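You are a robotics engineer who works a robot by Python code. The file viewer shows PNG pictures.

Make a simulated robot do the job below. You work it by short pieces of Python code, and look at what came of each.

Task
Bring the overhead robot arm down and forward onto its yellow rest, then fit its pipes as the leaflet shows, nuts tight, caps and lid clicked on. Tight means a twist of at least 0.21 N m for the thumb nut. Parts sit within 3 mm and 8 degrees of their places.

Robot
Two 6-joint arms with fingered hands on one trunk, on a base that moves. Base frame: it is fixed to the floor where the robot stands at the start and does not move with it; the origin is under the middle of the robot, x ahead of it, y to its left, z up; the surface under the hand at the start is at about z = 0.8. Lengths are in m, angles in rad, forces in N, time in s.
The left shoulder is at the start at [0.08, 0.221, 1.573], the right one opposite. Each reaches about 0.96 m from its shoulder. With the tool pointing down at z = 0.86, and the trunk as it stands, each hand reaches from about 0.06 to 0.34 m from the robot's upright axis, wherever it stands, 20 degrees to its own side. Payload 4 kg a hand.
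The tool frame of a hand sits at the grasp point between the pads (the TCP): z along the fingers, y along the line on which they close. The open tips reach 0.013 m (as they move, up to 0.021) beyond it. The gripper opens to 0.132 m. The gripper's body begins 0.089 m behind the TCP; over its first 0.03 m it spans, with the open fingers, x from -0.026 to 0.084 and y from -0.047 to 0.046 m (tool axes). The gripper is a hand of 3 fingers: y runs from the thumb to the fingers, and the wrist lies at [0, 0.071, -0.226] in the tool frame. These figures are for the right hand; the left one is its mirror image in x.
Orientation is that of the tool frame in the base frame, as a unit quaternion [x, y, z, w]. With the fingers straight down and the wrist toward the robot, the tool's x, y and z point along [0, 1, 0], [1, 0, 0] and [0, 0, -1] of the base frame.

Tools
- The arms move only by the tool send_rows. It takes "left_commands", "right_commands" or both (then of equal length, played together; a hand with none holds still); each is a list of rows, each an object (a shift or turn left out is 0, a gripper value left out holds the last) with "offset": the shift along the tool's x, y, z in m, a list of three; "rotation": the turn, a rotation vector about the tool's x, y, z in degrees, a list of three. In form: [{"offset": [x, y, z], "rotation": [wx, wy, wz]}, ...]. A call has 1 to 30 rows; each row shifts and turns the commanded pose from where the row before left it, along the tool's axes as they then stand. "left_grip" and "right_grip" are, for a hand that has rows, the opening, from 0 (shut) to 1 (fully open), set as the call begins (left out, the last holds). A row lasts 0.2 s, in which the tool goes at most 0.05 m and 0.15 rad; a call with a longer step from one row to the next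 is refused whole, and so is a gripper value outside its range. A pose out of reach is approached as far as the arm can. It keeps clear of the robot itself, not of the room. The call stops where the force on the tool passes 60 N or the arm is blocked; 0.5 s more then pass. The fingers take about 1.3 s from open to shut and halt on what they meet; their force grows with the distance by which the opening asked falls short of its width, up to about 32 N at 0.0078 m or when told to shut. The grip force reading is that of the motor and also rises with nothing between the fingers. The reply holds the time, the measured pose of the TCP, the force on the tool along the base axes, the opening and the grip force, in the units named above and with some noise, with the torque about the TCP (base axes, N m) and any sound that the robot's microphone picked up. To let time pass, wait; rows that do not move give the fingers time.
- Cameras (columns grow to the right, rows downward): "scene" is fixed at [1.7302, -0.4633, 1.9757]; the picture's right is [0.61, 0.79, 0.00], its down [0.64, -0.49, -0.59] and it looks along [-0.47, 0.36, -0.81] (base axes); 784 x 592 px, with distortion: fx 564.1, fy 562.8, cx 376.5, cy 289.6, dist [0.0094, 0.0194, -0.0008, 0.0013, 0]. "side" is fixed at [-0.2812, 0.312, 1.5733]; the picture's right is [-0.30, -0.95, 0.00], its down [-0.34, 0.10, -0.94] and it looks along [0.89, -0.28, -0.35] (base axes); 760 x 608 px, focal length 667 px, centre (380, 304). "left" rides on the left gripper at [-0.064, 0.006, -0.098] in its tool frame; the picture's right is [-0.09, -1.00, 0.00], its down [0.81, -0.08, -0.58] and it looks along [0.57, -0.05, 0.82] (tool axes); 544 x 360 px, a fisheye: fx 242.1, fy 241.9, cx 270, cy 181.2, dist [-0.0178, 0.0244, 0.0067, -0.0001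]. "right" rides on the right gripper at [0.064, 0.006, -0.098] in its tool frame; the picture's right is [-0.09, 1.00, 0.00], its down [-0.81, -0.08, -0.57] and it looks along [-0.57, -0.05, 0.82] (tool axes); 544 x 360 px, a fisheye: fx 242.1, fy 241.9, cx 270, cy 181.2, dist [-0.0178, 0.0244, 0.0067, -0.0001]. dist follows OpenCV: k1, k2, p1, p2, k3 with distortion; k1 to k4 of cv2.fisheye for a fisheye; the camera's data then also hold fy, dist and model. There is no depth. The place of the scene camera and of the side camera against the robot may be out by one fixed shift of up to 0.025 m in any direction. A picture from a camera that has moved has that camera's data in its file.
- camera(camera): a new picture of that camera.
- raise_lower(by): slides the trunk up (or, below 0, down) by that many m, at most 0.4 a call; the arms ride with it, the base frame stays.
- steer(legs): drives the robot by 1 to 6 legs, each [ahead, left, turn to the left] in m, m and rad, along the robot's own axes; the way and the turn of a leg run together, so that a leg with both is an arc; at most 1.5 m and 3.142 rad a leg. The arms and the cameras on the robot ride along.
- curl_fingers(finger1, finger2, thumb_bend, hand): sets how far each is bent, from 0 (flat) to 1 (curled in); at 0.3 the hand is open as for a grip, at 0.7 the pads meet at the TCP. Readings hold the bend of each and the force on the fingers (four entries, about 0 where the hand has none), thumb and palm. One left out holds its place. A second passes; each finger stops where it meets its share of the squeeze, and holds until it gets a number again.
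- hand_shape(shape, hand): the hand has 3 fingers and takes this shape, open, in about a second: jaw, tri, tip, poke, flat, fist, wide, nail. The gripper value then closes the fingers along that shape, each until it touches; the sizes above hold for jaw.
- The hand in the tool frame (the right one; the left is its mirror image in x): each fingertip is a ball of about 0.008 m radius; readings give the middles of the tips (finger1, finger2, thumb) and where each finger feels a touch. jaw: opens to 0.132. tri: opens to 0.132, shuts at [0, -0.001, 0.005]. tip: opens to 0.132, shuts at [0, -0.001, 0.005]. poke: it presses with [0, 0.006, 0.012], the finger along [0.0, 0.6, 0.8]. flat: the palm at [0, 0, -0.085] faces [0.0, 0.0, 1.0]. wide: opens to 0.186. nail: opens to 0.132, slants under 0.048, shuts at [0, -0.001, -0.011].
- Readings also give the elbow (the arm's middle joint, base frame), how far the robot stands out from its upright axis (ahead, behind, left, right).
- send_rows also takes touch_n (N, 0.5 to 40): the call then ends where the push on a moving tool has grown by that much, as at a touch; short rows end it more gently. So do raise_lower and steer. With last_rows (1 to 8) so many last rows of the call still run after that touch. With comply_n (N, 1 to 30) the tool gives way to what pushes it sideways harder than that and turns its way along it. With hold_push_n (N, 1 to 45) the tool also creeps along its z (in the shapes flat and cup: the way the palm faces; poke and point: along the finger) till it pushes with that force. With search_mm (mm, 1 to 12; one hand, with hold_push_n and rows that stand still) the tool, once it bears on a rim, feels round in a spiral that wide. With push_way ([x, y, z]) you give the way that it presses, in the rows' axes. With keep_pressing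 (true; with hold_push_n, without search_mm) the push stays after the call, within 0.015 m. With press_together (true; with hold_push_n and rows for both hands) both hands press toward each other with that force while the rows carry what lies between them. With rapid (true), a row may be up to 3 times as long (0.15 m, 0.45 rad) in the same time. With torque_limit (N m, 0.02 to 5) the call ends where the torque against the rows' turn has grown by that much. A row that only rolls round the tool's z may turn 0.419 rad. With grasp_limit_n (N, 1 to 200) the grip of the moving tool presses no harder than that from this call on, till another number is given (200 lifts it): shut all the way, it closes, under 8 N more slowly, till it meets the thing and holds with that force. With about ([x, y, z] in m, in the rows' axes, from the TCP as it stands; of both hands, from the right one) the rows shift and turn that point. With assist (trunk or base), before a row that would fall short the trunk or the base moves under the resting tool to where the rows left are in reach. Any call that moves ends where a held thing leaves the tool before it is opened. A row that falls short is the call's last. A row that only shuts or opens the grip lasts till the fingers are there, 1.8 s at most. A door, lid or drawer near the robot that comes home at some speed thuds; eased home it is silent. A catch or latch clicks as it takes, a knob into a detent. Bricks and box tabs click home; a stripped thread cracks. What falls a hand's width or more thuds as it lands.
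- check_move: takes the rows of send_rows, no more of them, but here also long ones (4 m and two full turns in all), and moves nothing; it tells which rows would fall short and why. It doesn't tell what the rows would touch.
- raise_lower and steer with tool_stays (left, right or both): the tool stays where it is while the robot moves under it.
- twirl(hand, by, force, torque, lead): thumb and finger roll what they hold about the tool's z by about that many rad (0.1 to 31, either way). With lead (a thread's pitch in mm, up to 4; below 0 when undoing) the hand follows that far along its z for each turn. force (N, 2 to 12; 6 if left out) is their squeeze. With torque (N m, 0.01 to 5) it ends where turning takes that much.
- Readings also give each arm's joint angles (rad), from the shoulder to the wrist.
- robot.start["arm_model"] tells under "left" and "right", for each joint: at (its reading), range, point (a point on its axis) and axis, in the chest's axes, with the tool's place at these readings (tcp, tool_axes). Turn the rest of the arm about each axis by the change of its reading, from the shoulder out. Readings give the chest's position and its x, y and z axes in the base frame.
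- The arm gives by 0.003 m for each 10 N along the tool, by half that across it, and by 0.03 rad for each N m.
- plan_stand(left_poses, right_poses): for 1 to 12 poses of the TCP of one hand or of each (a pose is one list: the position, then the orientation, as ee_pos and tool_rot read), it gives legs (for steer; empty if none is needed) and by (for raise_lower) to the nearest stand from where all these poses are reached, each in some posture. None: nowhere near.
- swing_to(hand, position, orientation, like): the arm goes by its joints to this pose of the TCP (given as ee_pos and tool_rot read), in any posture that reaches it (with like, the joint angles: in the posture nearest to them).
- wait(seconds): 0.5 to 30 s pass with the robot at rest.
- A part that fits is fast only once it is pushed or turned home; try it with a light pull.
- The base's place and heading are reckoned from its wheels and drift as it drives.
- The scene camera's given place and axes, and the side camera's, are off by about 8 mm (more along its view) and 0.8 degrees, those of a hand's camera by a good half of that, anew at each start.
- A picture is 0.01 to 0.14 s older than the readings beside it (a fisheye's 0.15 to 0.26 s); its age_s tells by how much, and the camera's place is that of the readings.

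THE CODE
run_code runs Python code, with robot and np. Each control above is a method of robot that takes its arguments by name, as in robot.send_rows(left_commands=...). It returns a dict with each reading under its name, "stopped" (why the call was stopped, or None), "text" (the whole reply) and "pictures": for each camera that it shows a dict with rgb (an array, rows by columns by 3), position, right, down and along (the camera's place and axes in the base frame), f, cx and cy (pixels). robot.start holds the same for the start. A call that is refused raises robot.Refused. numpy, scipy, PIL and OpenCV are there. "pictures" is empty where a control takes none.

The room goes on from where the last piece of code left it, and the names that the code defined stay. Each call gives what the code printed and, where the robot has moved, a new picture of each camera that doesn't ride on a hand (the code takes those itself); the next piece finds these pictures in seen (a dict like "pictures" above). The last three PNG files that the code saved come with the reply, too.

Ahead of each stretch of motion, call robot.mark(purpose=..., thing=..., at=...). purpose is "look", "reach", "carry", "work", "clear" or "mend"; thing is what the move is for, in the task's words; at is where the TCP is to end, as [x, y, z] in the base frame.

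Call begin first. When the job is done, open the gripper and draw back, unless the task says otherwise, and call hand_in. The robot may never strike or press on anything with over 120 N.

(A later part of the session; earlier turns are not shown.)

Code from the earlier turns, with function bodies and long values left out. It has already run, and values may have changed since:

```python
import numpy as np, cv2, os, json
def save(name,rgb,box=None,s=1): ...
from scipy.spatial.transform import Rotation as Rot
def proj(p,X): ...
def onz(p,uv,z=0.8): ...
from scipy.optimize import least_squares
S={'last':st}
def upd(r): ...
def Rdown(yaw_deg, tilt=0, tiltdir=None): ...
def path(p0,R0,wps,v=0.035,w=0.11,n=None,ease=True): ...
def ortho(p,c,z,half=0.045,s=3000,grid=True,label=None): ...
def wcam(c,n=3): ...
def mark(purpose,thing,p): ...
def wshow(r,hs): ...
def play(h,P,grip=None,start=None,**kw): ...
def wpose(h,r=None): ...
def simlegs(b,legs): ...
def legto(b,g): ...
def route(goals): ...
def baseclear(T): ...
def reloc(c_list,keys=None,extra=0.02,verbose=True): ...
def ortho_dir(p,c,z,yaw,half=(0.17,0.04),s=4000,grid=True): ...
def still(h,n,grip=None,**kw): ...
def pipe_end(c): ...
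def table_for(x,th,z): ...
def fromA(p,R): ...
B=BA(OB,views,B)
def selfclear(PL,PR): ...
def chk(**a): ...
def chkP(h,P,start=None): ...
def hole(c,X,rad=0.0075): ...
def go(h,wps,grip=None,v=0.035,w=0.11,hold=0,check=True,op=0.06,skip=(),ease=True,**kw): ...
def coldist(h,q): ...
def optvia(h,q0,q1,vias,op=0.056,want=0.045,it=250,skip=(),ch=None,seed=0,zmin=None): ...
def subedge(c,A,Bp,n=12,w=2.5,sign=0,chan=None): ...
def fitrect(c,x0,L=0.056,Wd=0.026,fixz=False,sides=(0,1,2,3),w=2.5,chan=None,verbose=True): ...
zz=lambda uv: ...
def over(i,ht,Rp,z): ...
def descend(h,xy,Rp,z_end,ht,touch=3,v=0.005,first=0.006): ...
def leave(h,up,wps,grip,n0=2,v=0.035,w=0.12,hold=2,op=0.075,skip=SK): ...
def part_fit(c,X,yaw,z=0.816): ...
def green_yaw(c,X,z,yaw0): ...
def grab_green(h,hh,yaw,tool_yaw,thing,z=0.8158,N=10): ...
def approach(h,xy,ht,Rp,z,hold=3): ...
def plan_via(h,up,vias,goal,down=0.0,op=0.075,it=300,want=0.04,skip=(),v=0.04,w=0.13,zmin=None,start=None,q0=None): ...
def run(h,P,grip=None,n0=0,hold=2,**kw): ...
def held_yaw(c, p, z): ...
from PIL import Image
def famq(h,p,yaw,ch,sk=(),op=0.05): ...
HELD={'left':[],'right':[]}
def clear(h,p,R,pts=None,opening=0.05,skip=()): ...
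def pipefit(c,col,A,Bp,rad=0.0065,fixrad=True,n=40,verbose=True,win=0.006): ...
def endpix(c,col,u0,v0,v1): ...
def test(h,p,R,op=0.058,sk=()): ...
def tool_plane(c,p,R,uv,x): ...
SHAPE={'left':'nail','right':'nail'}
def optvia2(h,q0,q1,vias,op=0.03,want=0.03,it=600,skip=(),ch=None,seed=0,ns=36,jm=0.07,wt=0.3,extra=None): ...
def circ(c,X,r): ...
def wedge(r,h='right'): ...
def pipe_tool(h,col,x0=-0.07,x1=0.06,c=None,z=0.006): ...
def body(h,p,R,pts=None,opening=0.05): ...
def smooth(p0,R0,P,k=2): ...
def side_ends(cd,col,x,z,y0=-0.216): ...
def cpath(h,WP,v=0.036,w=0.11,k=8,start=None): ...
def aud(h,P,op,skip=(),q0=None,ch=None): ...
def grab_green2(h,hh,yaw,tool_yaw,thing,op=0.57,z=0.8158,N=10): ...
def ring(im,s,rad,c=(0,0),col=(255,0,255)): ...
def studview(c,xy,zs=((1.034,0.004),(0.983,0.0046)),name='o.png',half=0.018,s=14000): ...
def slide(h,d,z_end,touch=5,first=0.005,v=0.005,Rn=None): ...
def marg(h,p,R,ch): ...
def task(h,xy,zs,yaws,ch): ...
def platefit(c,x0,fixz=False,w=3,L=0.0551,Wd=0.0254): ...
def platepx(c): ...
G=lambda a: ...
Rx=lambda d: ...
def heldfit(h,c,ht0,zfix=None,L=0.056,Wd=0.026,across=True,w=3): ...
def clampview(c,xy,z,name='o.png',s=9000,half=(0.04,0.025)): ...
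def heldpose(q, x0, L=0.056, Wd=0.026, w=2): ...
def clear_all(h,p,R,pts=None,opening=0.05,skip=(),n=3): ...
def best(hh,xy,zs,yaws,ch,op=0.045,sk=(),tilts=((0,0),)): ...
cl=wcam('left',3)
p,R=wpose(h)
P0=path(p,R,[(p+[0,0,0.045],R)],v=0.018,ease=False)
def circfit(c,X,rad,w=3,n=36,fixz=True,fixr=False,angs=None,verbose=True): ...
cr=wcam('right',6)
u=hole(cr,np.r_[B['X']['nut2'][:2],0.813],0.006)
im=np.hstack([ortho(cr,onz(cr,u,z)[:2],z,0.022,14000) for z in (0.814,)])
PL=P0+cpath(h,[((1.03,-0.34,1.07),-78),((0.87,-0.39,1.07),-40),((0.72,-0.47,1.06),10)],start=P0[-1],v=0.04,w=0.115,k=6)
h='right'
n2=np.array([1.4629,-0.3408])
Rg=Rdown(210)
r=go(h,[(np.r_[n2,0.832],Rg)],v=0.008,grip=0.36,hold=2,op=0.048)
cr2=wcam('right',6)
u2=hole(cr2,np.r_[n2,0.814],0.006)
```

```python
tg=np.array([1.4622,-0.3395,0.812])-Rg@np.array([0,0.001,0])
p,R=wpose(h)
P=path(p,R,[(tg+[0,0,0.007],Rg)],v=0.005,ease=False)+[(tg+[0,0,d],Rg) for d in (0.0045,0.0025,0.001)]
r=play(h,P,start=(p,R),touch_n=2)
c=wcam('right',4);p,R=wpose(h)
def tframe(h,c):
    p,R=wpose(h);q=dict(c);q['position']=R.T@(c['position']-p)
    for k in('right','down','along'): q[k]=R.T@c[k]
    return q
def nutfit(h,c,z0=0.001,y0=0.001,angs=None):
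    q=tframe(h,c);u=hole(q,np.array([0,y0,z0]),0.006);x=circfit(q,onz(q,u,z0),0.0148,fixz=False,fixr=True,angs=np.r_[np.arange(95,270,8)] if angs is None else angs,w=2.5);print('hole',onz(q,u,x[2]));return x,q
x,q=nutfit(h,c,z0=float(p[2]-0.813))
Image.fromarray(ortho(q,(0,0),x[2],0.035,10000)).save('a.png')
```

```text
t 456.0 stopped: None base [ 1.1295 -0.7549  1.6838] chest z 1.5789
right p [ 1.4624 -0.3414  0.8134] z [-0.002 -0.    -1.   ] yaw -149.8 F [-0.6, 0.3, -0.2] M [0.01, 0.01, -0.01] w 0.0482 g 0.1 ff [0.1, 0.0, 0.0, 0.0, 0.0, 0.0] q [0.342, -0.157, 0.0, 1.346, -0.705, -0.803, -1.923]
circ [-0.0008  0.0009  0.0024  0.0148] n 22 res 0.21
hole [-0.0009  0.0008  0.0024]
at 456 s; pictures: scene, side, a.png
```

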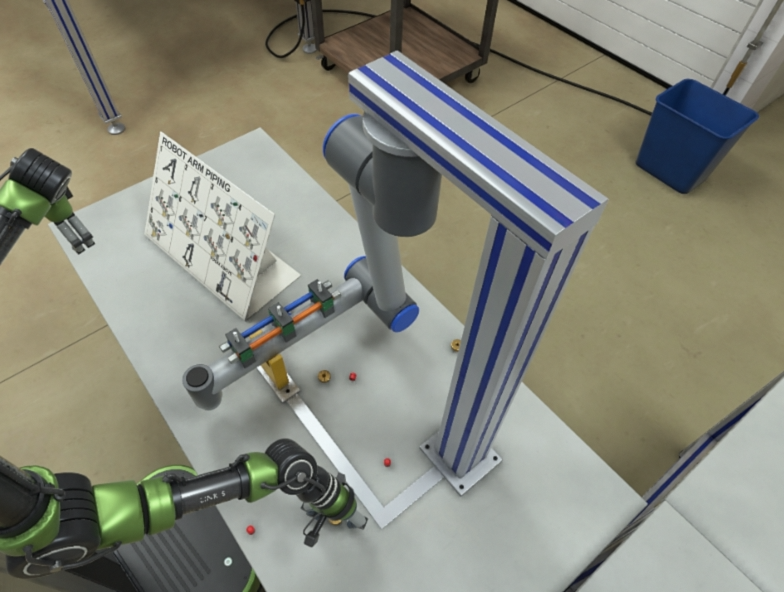

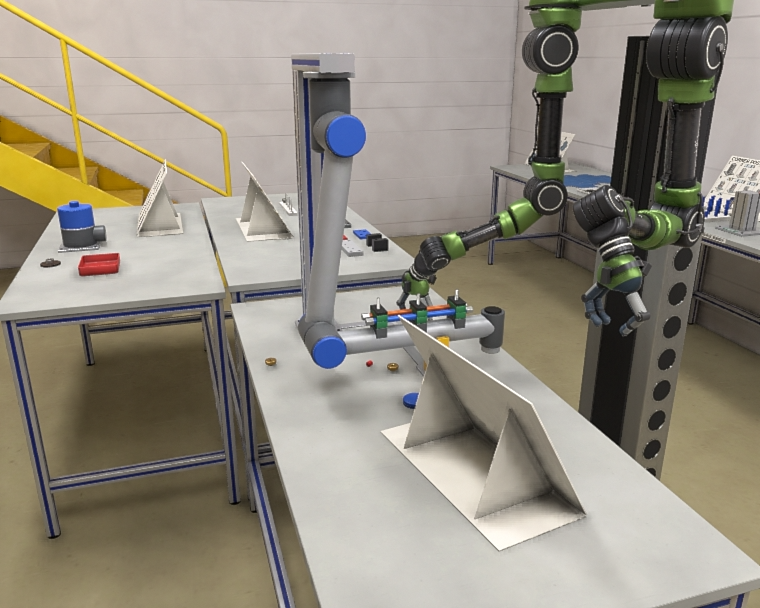

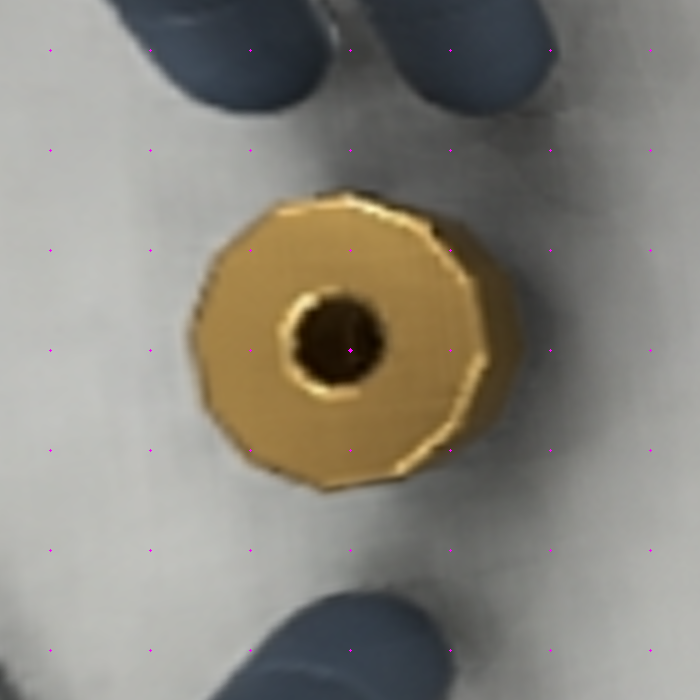

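```python
r=upd(robot.send_rows(right_commands=[{'offset':[-0.0003,0,0.0012]},{'offset':[0,0,0.0012]},{'offset':[0,0,0.001]}],touch_n=4));wshow(r,[h])
r=still(h,1,grip=0,grasp_limit_n=8)
c=wcam('right',4);x,q=nutfit(h,c,z0=0.001)
Image.fromarray(ortho(q,(0,0),x[2],0.035,10000)).save('a.png')
```

```text
t 457.2 stopped: stopped in row 3 (right hand): the force on the tool changed by as much as was asked; the commanded pose now lies on the row's line, as far along as the tool got base [ 1.1295 -0.7549  1.6838] chest z 1.5788
right p [ 1.4622 -0.3393  0.8145] z [-0.002 -0.002 -1.   ] yaw -149.8 F [-0.9, 0.1, 2.8] M [-0.04, 0.09, -0.02] w 0.0477 g 0.0 ff [1.4, 1.1, 0.0, 0.1, 0.0, 0.0] q [0.34, -0.154, 0.0, 1.344, -0.705, -0.805, -1.923]
   right_touch : [[0.0117, 0.032, 0.016], [-0.0112, 0.0318, 0.0151], None]
   stopped in row 3 (right hand) : the force on the tool changed by as much as was asked; the commanded pose now lies on the row's line, as far along as the tool got
t 458.8 stopped: None base [ 1.1295 -0.7549  1.6838] chest z 1.5788
right p [ 1.4633 -0.3402  0.8128] z [-0.002 -0.001 -1.   ] yaw -149.9 F [-0.5, 0.1, 1.7] M [-0.03, 0.03, -0.02] w 0.0209 g 8.2 ff [4.0, 5.0, 0.1, 0.0, 7.3, 0.1] q [0.34, -0.155, 0.0, 1.344, -0.707, -0.805, -1.92]
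   left_mean force : [0.03, -0.15, 0.1]
   right_mean force : [-0.49, -0.54, 2.52]
   right_touch : [[0.0084, 0.0127, 0.0069], [-0.0076, 0.0138, 0.008], [0.0001, -0.0129, 0.0038]]
  tips [[0.012, 0.0177, 0.0056], [-0.0118, 0.0175, 0.0049], [0.0001, -0.0198, 0.0041]]
circ [ 0.0015 -0.0002 -0.0014  0.0148] n 22 res 0.24
hole [ 0.0009 -0.0005 -0.0014]
at 459 s; pictures: scene, side, a.png
```

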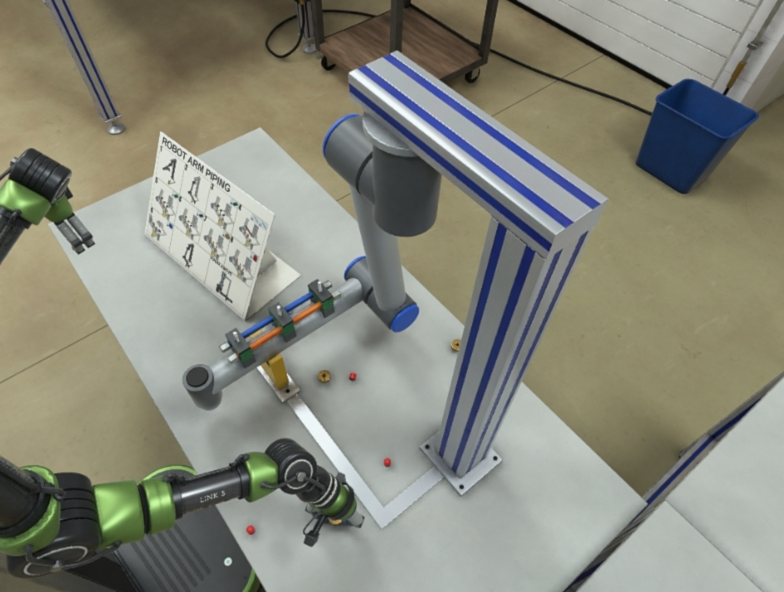

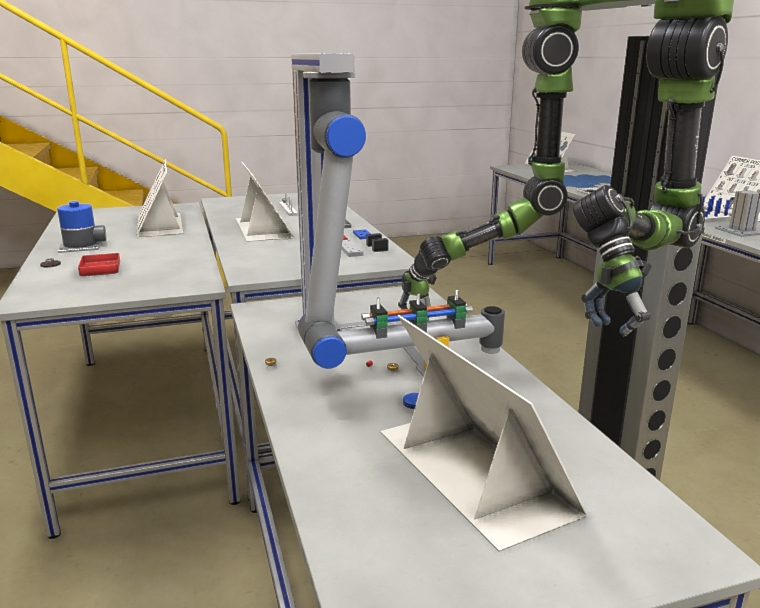

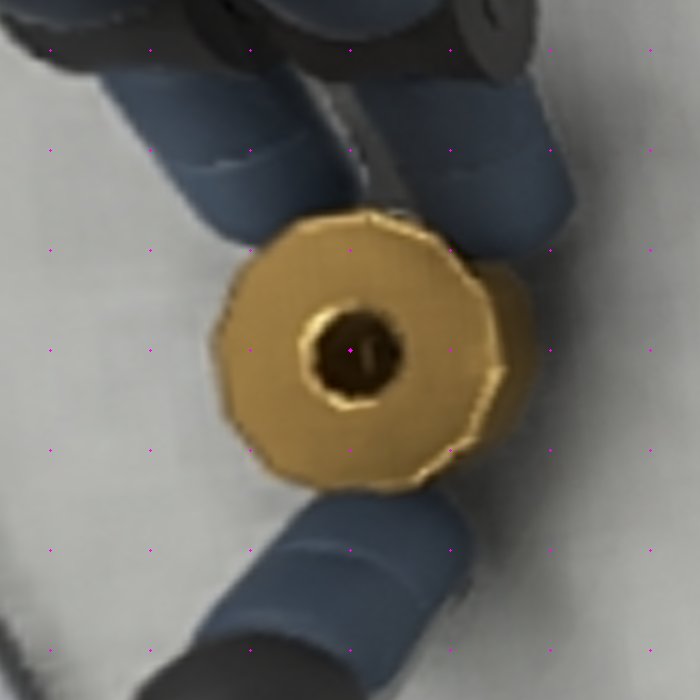

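```python
c=wcam('right',10);q=tframe(h,c)
Image.fromarray(ortho(q,(0.002,0),0.0,0.024,20000,grid=True)).save('a.png')
save('b.png',c['rgb'],(225,125,325,215),10)
sc=wcam('scene',6);u=proj(sc,np.array([1.462,-0.34,0.81]));save('c.png',sc['rgb'],(int(u[0])-35,int(u[1])-30,int(u[0])+35,int(u[1])+30),12)
```

```text
at 459 s; pictures: a.png, b.png, c.png
```

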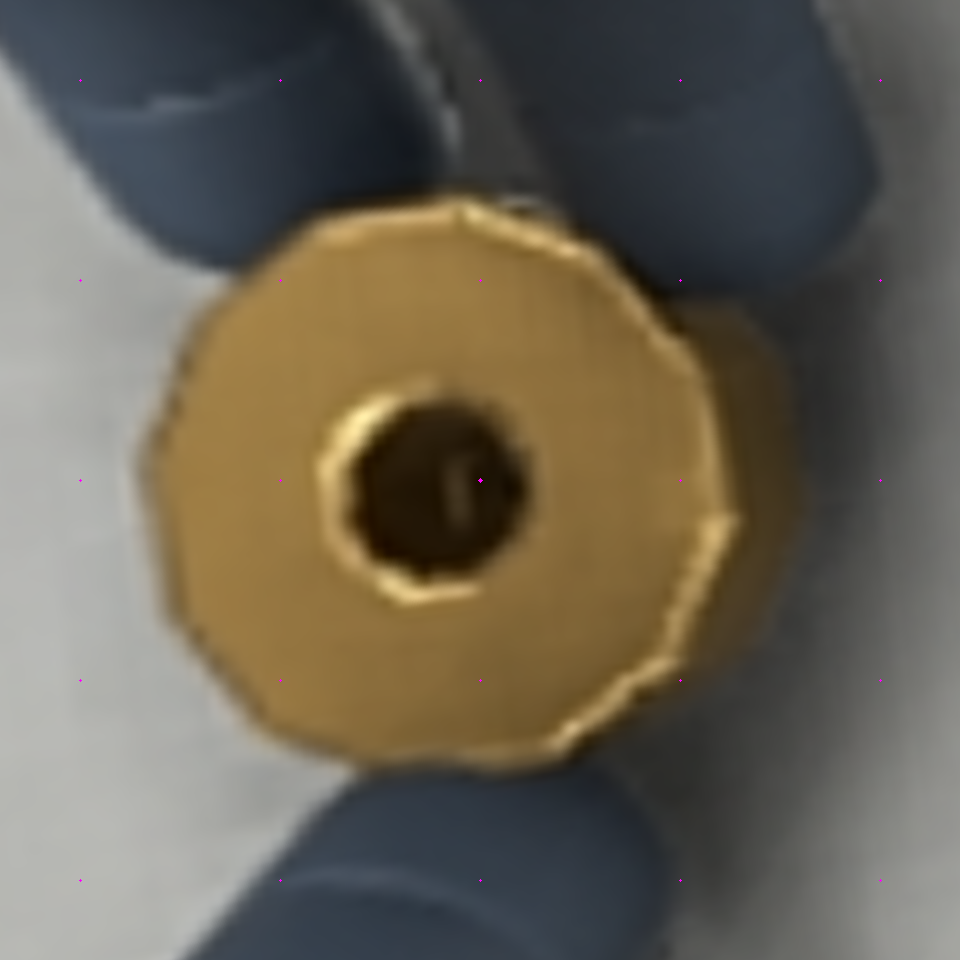

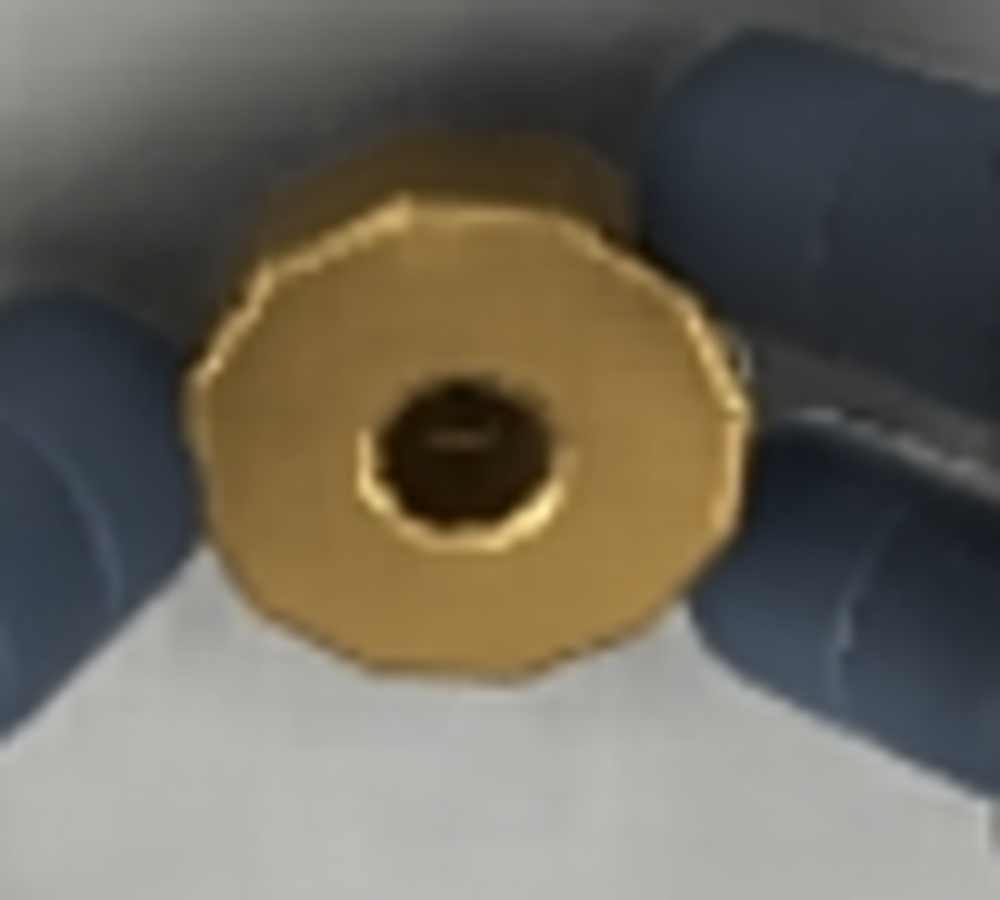

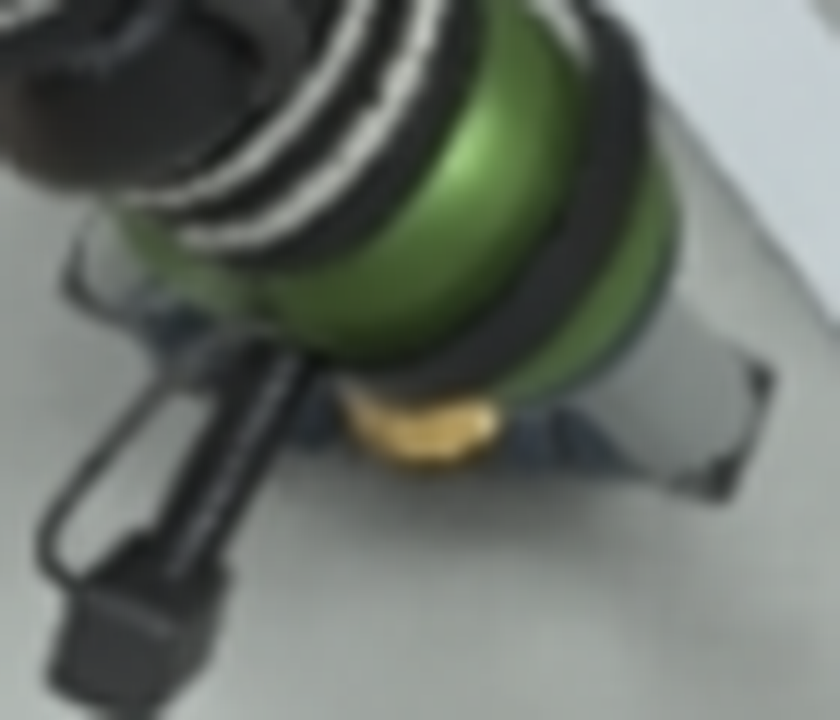

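```python
def gonfit(q,x0,ang0=0,rad=0.015,w=2,sides=range(12),verbose=True):
    # 6-dof fit of a 12-gon outline; far and side edges only are silhouette edges of the top face
    x=np.r_[x0[:3],0,0,np.radians(ang0)]
    def corners(x):
        Rr=Rot.from_rotvec([x[3],x[4],0]).as_matrix();a=x[5]+np.arange(12)*np.pi/6;return x[:3]+np.c_[rad*np.cos(a),rad*np.sin(a),0*a]@Rr.T
    return corners
px=np.array([(738,517),(700,365),(600,248),(462,197),(315,215),(195,320),(135,465),(168,610),(265,730),(560,760),(680,668)]);idx=[0,1,2,3,4,5,6,7,8,10,11]
Q=np.c_[0.002+(px[:,0]-479.5)/20000,-(px[:,1]-479.5)/20000,np.zeros(len(px))];U=np.array([proj(q,a) for a in Q])
cf=gonfit(q,[0,0,0])
s=least_squares(lambda x:(np.array([proj(q,a) for a in cf(x)[idx]])-U).ravel(),np.r_[0,0,0,0,0,-0.09],x_scale=[.001]*3+[.03]*3)
print(s.x[:3],np.degrees(s.x[3:]),np.abs(s.fun).mean())
```

```text
[-0.0007 -0.0006  0.0008] [-0.8789  0.3961 -5.4989] 0.2567963749113447
at 459 s; pictures: none, as the robot has not moved
```

```python
p,R=wpose(h);mark('carry','thumb nut for stud 3',[1.1144,-0.3165,1.05])
P=[(p+[0,0,d],R) for d in (0.002,0.006,0.013,0.022,0.032)]
r=play(h,P+[P[-1]],start=(p,R))
c=wcam('right',4);x,q=nutfit(h,c,z0=0.001,y0=-0.0005)
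Image.fromarray(ortho(q,(0,0),x[2],0.03,10000)).save('a.png')
HELD['right']=[((0,0,0.004),0.015)]
Rn=Rdown(270);tg=np.array([1.1148,-0.3170,1.083])
P=cpath(h,[((1.42,-0.335,0.92),215),((1.30,-0.32,1.05),240),((1.17,-0.317,1.10),265),(tg,Rn)],v=0.032,w=0.1,k=6)
aud(h,P,0.022);print(chkP(h,P))
```

```text
t 460.3 stopped: None base [ 1.1295 -0.7549  1.6838] chest z 1.5789
right p [ 1.4621 -0.34    0.8447] z [-0.002  0.    -1.   ] yaw -149.8 F [-0.1, 0.1, -0.6] M [0.04, 0.0, -0.01] w 0.0197 g 8.0 ff [3.7, 4.1, 0.0, 0.1, 7.9, 0.0] q [0.34, -0.194, 0.0, 1.482, -0.653, -0.881, -2.002]
   right_touch : [[0.0065, 0.0125, 0.0042], [-0.0062, 0.0141, 0.0046], [0.0, -0.0134, 0.0033]]
circ [ 0.0007  0.0007 -0.001   0.0148] n 22 res 0.18
hole [ 0.0003  0.0004 -0.001 ]
right 16 clear [38, 66, 93, 119, 144, 169, 164, 150, 131, 114, 100, 86, 69, 50, 34, 29] (0.029, 'held-s3') ikerr 0.0 jm 0.39 col 0.112 dq 0.11 qend [-0.58 -0.05  0.    2.04 -0.42 -1.43 -2.52]
True
at 460 s; pictures: scene, side, a.png
```

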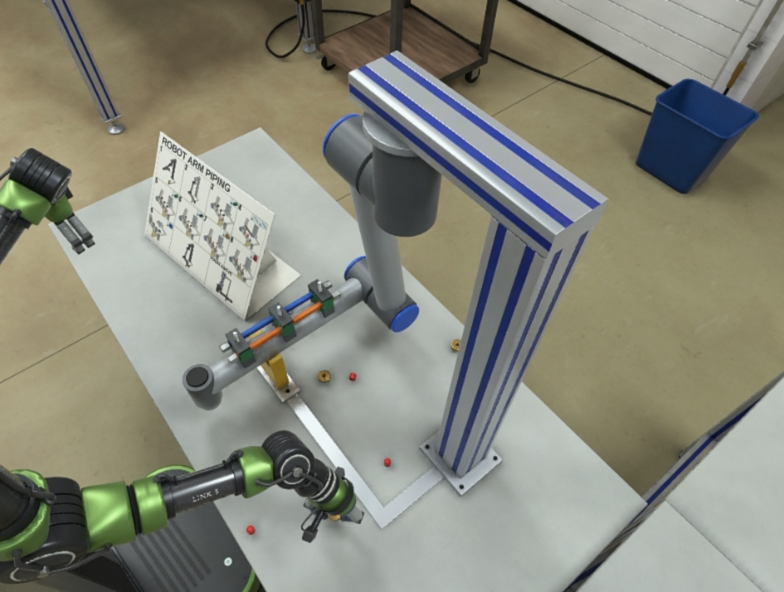

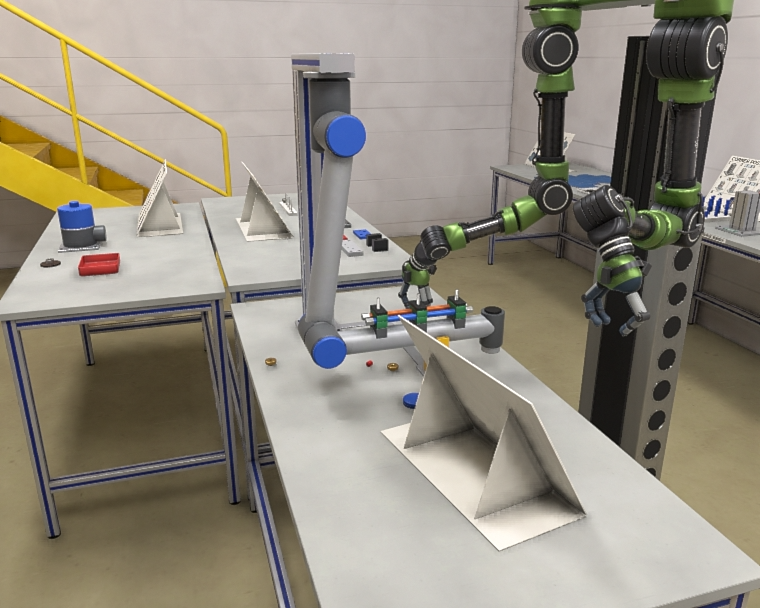

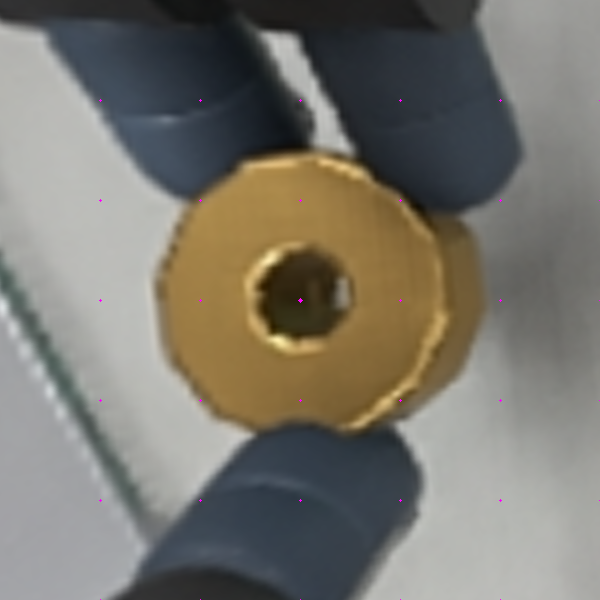

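```python
c=wcam('right',10);q=tframe(h,c)
Image.fromarray(ortho(q,(0.002,0),0.0,0.024,20000,grid=True)).save('a.png');print(S['last']['right_fingertips'])
```

```text
[[0.0117, 0.0168, 0.0069], [-0.0114, 0.0182, 0.0066], [0.0001, -0.0198, 0.0041]]
at 460 s; pictures: a.png
```

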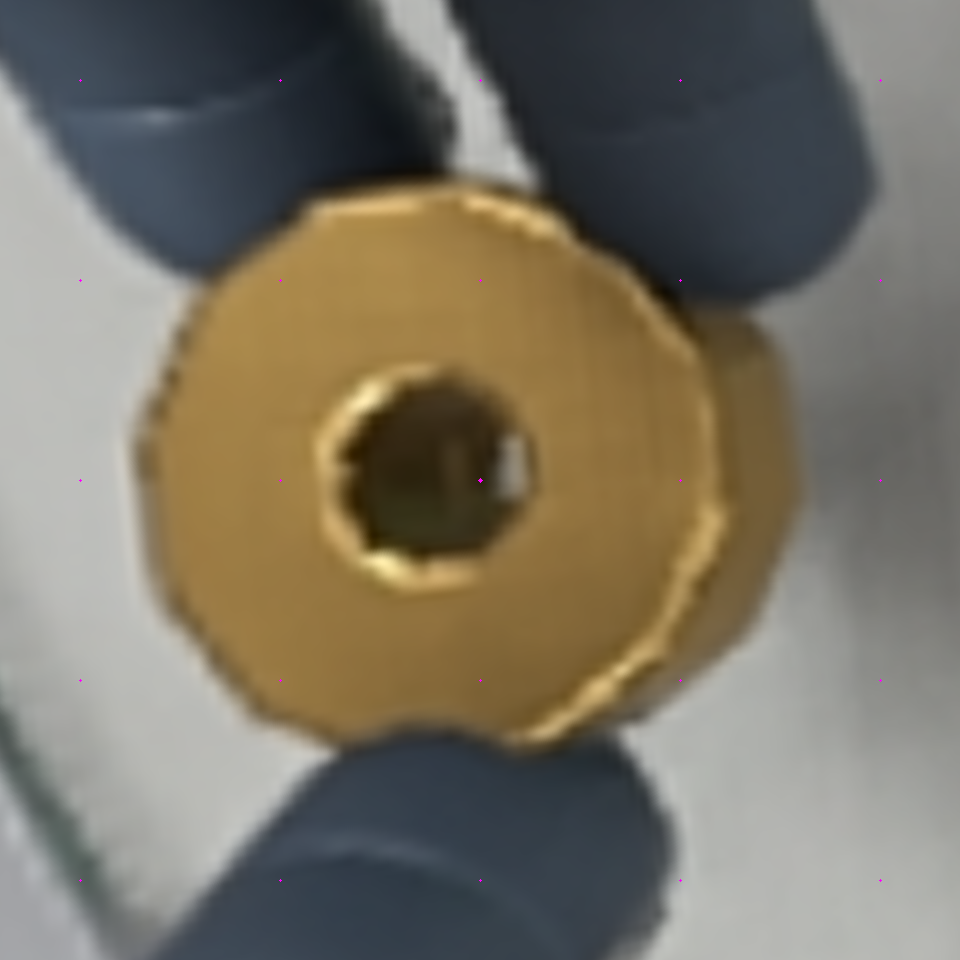

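```python
def gonpnp(q,px,idx,c0=(0.002,0),s_=20000,W=960):
    px=np.array(px,float);Q=np.c_[c0[0]+(px[:,0]-W/2+.5)/s_,c0[1]-(px[:,1]-W/2+.5)/s_,np.zeros(len(px))];U=np.array([proj(q,a) for a in Q])
    a0=np.arctan2(Q[0,1]-Q[:,1].mean(),Q[0,0]-Q[:,0].mean())-idx[0]*np.pi/6
    s=least_squares(lambda x:(np.array([proj(q,a) for a in cf(x)[idx]])-U).ravel(),np.r_[0,0,0,0,0,a0],x_scale=[.001]*3+[.03]*3)
    print('gon',s.x[:3],np.degrees(s.x[3:]).round(1),np.abs(s.fun).mean().round(2));return s.x
g=gonpnp(q,[(728,517),(700,358),(457,182),(310,200),(130,447),(160,595),(250,715),(545,750),(665,655)],[0,1,3,4,6,7,8,10,11])
r=play(h,P+[P[-1]]*2)
c=wcam('right',6);p,R=wpose(h);x,q=nutfit(h,c,z0=0.0,y0=0.0005)
hbw=p+R@np.array([g[0],g[1],0.0145]);print(hbw)
studview(c,hbw[:2],zs=((1.0355,0.004),(1.007,0.0048)),name='a.png');save('b.png',c['rgb'],None,2)
sd=wcam('side',6);save('c.png',sd['rgb'],(420,235,500,325),10)
```

```text
gon [-0.0009  0.0001  0.0005] [-0.8  0.3 -6.8] 0.21
t 464.1 stopped: None base [ 1.1295 -0.7549  1.6838] chest z 1.5787
right p [ 1.1144 -0.3164  1.0816] z [ 0.004 -0.002 -1.   ] yaw -90.4 F [0.5, -0.9, 0.0] M [0.02, 0.0, -0.03] w 0.0196 g 8.3 ff [3.9, 3.9, 0.0, 0.0, 7.4, 0.0] q [-0.592, -0.051, 0.0, 2.046, -0.438, -1.443, -2.501]
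   left_mean force : [0.08, -0.18, -0.26]
   right_mean force : [-0.27, -0.08, -0.97]
   right_touch : [[0.0068, 0.0122, 0.0054], [-0.0068, 0.0131, 0.0052], [0.0005, -0.0128, 0.0039]]
circ [ 0.0019  0.0003 -0.0033  0.0148] n 22 res 0.22
hole [ 0.0015  0.0004 -0.0033]
[ 1.1136 -0.3165  1.0671]
at 464 s; pictures: scene, side, a.png, b.png, c.png
```

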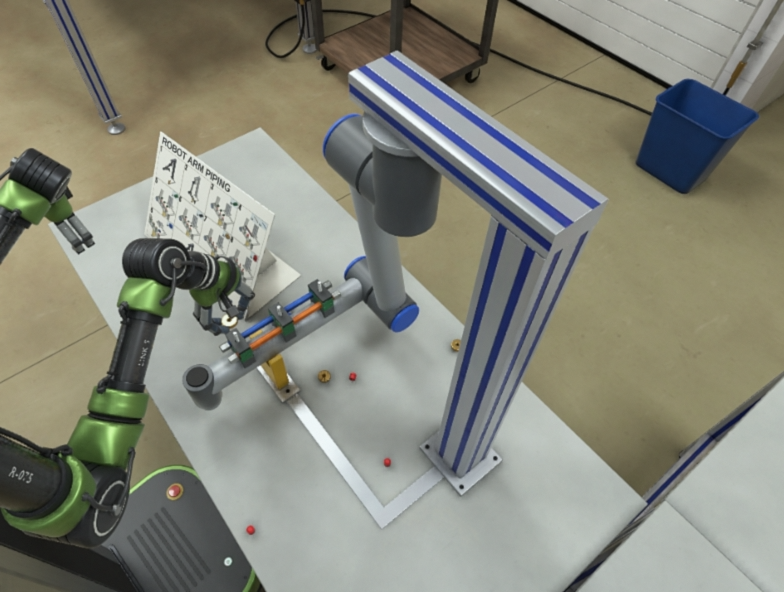

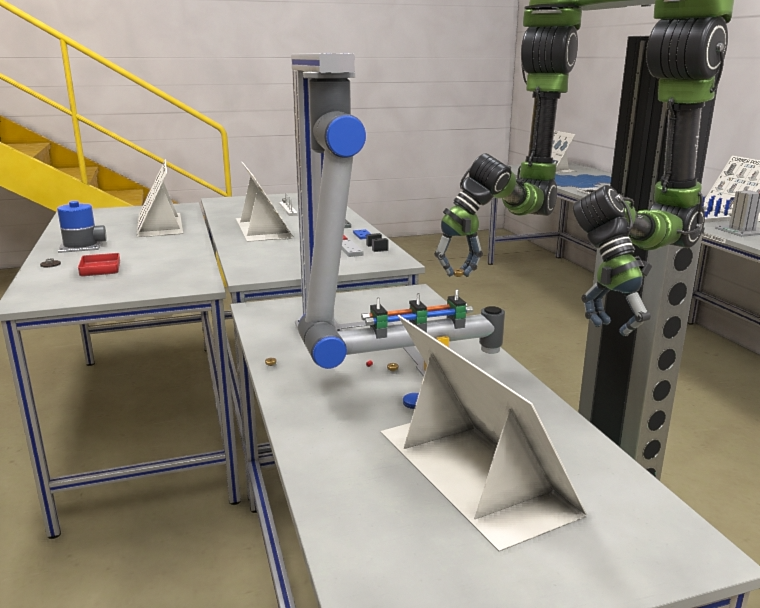

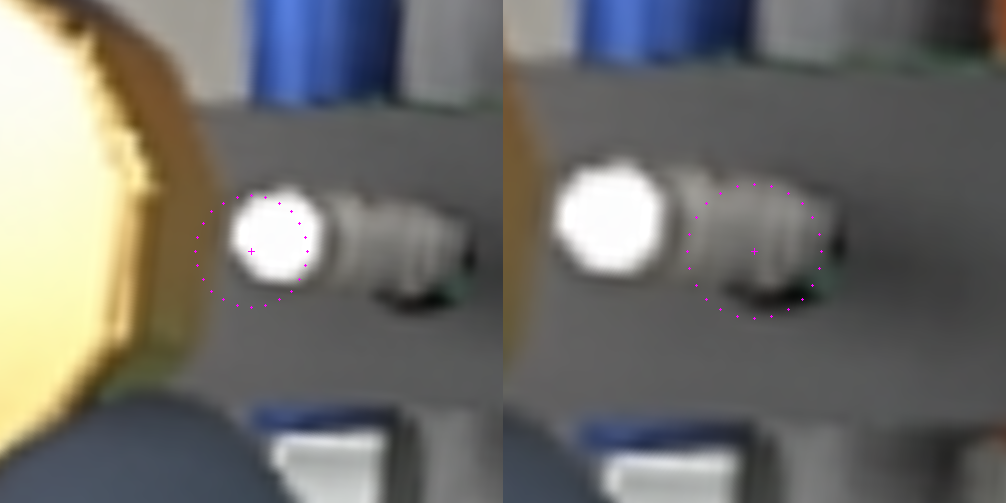

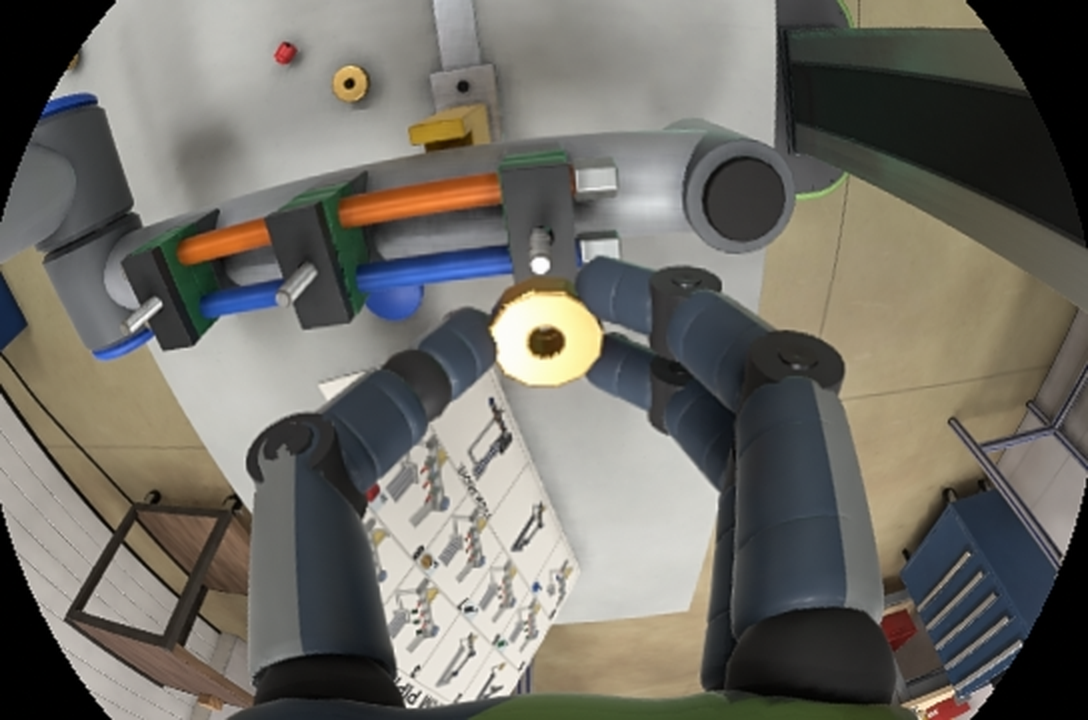

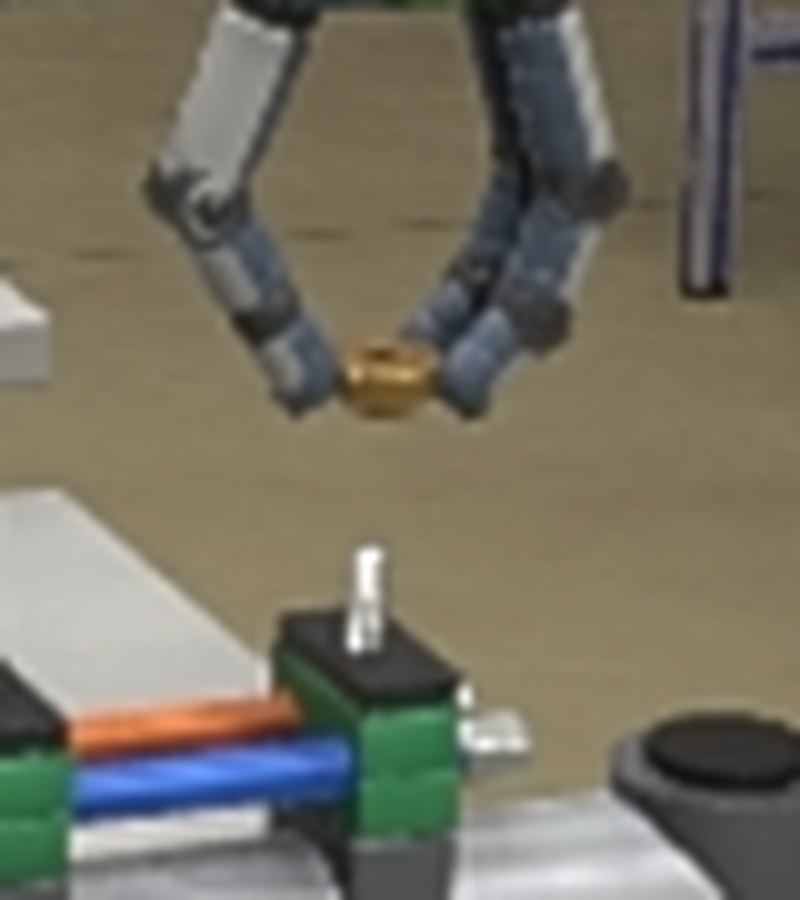

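```python
p,R=wpose(h);a=p[:2]+[0.0018,0.0011]
P=path(p,R,[(np.r_[a,1.058],R)],v=0.008,ease=False);P+=path(*P[-1],[(np.r_[a,1.026],R)],v=0.002,ease=False)
r=play(h,P,start=(p,R),touch_n=2.5)
c=wcam('right',6);save('b.png',c['rgb'],(200,90,350,220),7)
sd=wcam('side',6);save('c.png',sd['rgb'],(420,235,500,325),10);print(r['text'][:1500])
```

```text
t 467.3 stopped: stopped in row 12 (right hand): the force on the tool changed by as much as was asked; the commanded pose now lies on the row's line, as far along as the tool got base [ 1.1295 -0.7549  1.6838] chest z 1.5786
right p [ 1.1158 -0.3142  1.0489] z [ 0.004 -0.001 -1.   ] yaw -90.3 F [-0.5, -0.3, 0.0] M [-0.03, -0.01, -0.03] w 0.0197 g 7.5 ff [4.2, 4.6, 0.0, 0.0, 7.5, 0.0] q [-0.583, -0.073, 0.0, 1.965, -0.442, -1.346, -2.463]
   right_touch : [[0.0065, 0.0133, 0.0052], [-0.0069, 0.0127, 0.0053], [-0.0001, -0.013, 0.0043]]
   stopped in row 12 (right hand) : the force on the tool changed by as much as was asked; the commanded pose now lies on the row's line, as far along as the tool got
time: 467.3
left_ee_pos: [0.716, -0.4725, 1.0619]
left_tool_rot: [0.638, 0.77, 0.001, 0.002]
left_contact_force: [0.6, 0.2, 0.6]
left_moment: [0.02, 0.04, -0.01]
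left_width: 0.0411
left_grasp_force: 0.2
left_shape: nail
left_bend: [0.61, 0.62, 0.48]
left_finger forces: [0.1, 0.0, 0.0, 0.1, 0.0, 0.0]
left_fingertips: [[-0.012, 0.0284, -0.0107], [0.0117, 0.0278, -0.0101], [0.0002, -0.0307, -0.0119]]
left_joint angles: [0.307, -0.286, 0.0, 2.197, -0.675, -1.681, -1.976]
left_elbow: [0.9252, -0.7664, 1.2105]
right_ee_pos: [1.1085, -0.3123, 1.049]
right_tool_rot: [1.0, 0.003, 0.001, 0.0]
right_contact_force: [-0.5, -0.3, 0.0]
right_moment: [-0.03, -0.01, -0.03]
right_width: 0.0197
right_grasp_force: 7.5
right_shape: tip
right_bend: [0.65, 0.64, 0.63]
right_finger forces: [4.2, 4.6, 0.0, 0.0, 7.5, 0.0]
right_fingertips: [[0.0117, 0.0168, 0.0069], [-0.0114, 0.0171, 0.0051], [0.0001, -0.0198, 0.0041]]
right_touch: [[0.0065, 0.0133, 0.0052], [-0.0069, 0.0127, 0.0053], [-0.0001, -0.013, 0.0043]]
right_joint angles: [-0.583, -0.073, 0.0, 1.965, -0.442, -1.346, -2.463]
right_elbow: [1.3239, -0.6427, 1.2047]
right joints allow a turn about the tool's z of: [1.047, -0.349]
trunk travel left (down, up): [-0.832, 0.008]
robot x, y, heading: [1.1284, -0.7523, 1.695]
stands out: [0.505, 0.29, 0.453, 0.319]
chest position: [1.1244, -0.7533, 1.5786]
chest axes: [[-0.1237, 0.9923, -0.0013], [-0.9923, -0.1237, -0.0005], [-0.0006, 0.0013, 1.0]]
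stopped in row 12 (right hand): the force on the tool
at 467 s; pictures: scene, side, b.png, c.png
```

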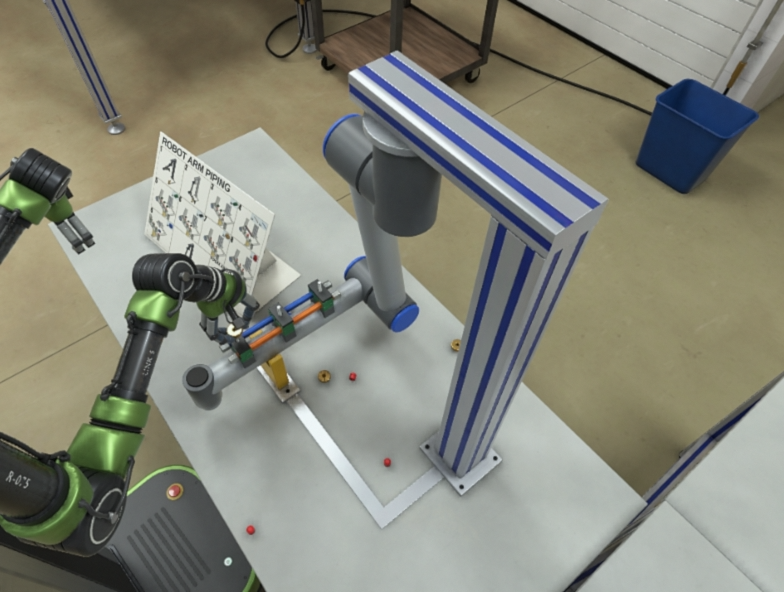

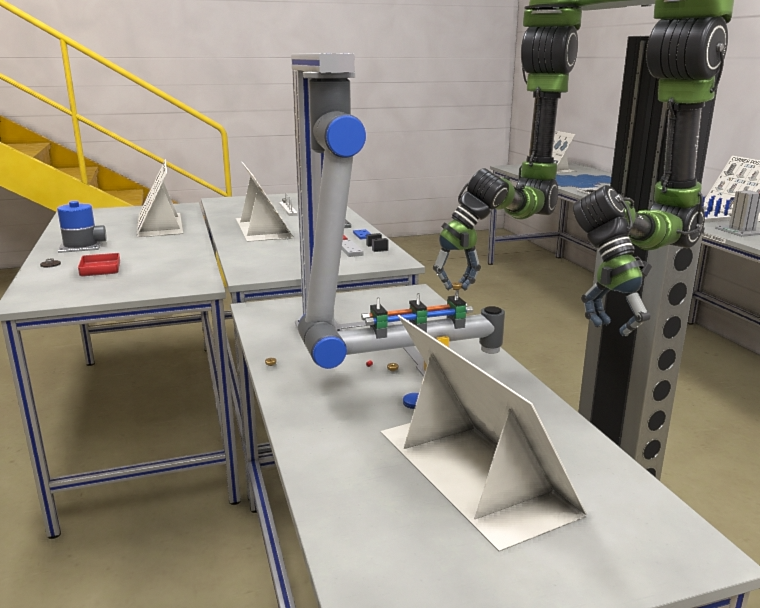

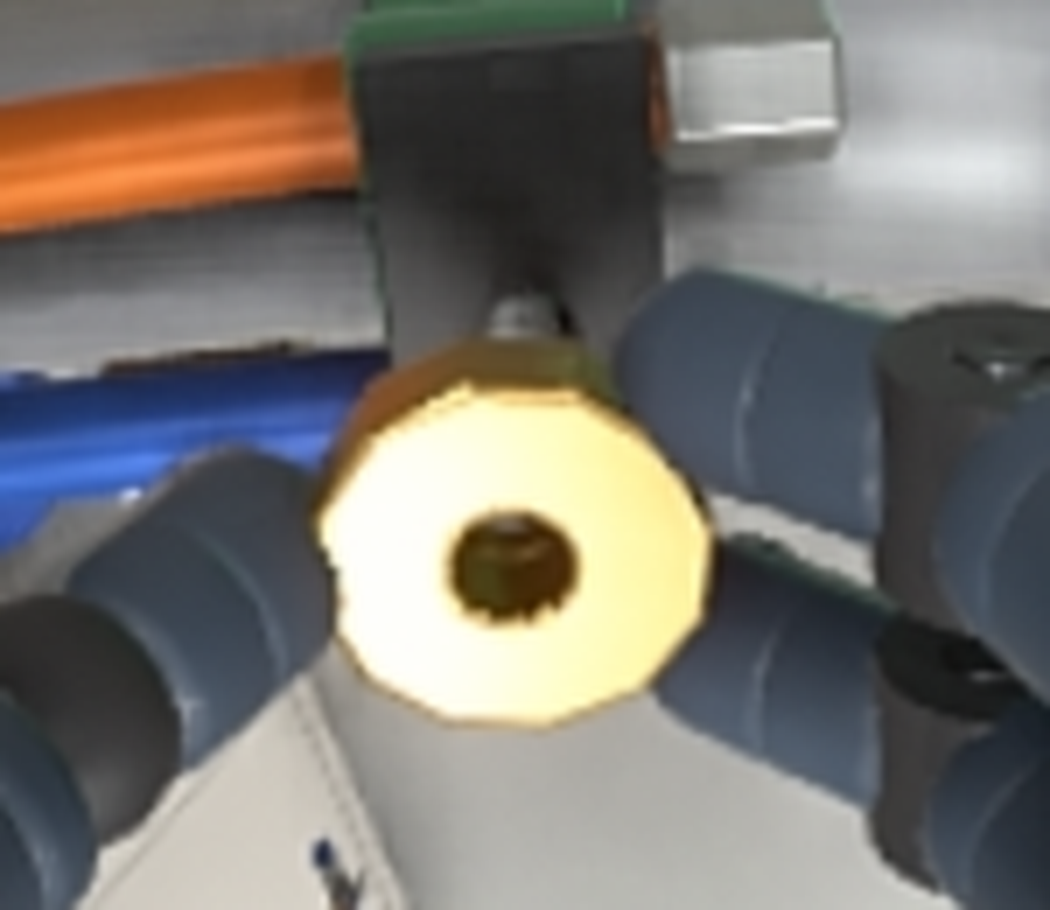

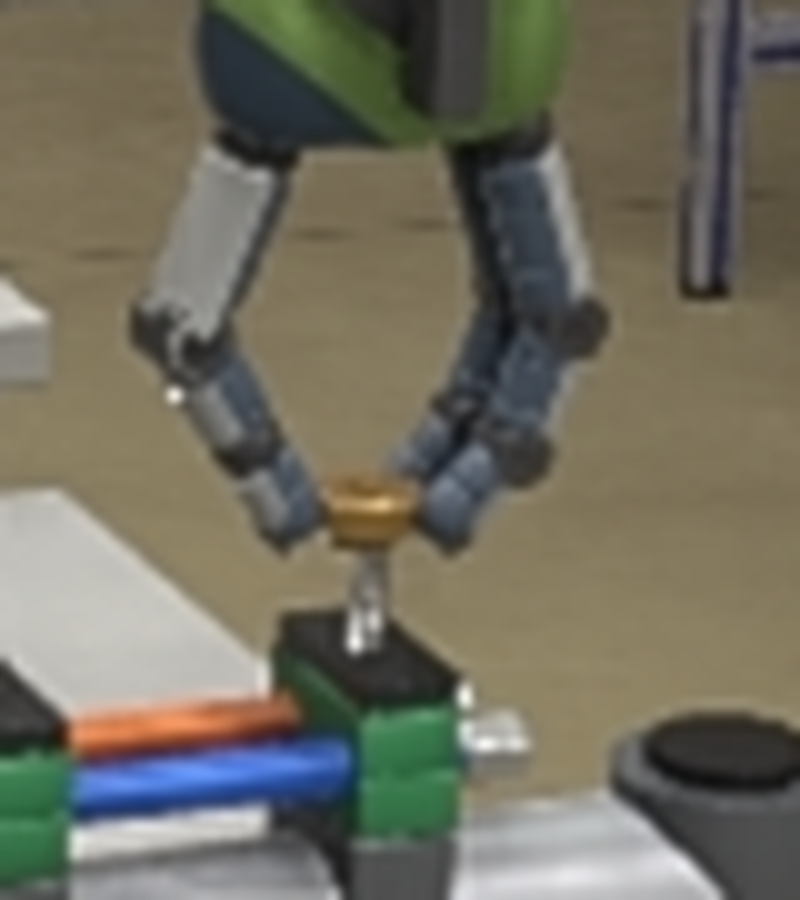

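```python
c=wcam('right',10);p,R=wpose(h);q=tframe(h,c)
hbw=p+R@np.array([g[0],g[1],0.0145]);print(p,hbw)
studview(c,hbw[:2],zs=((p[2]-0.0005,0.0148),(1.007,0.004)),name='a.png',half=0.02,s=14000)
clampview(c,hbw[:2],1.007,'b.png')
```

```text
[ 1.1158 -0.3142  1.0489] [ 1.1149 -0.3143  1.0344]
at 467 s; pictures: a.png, b.png
```

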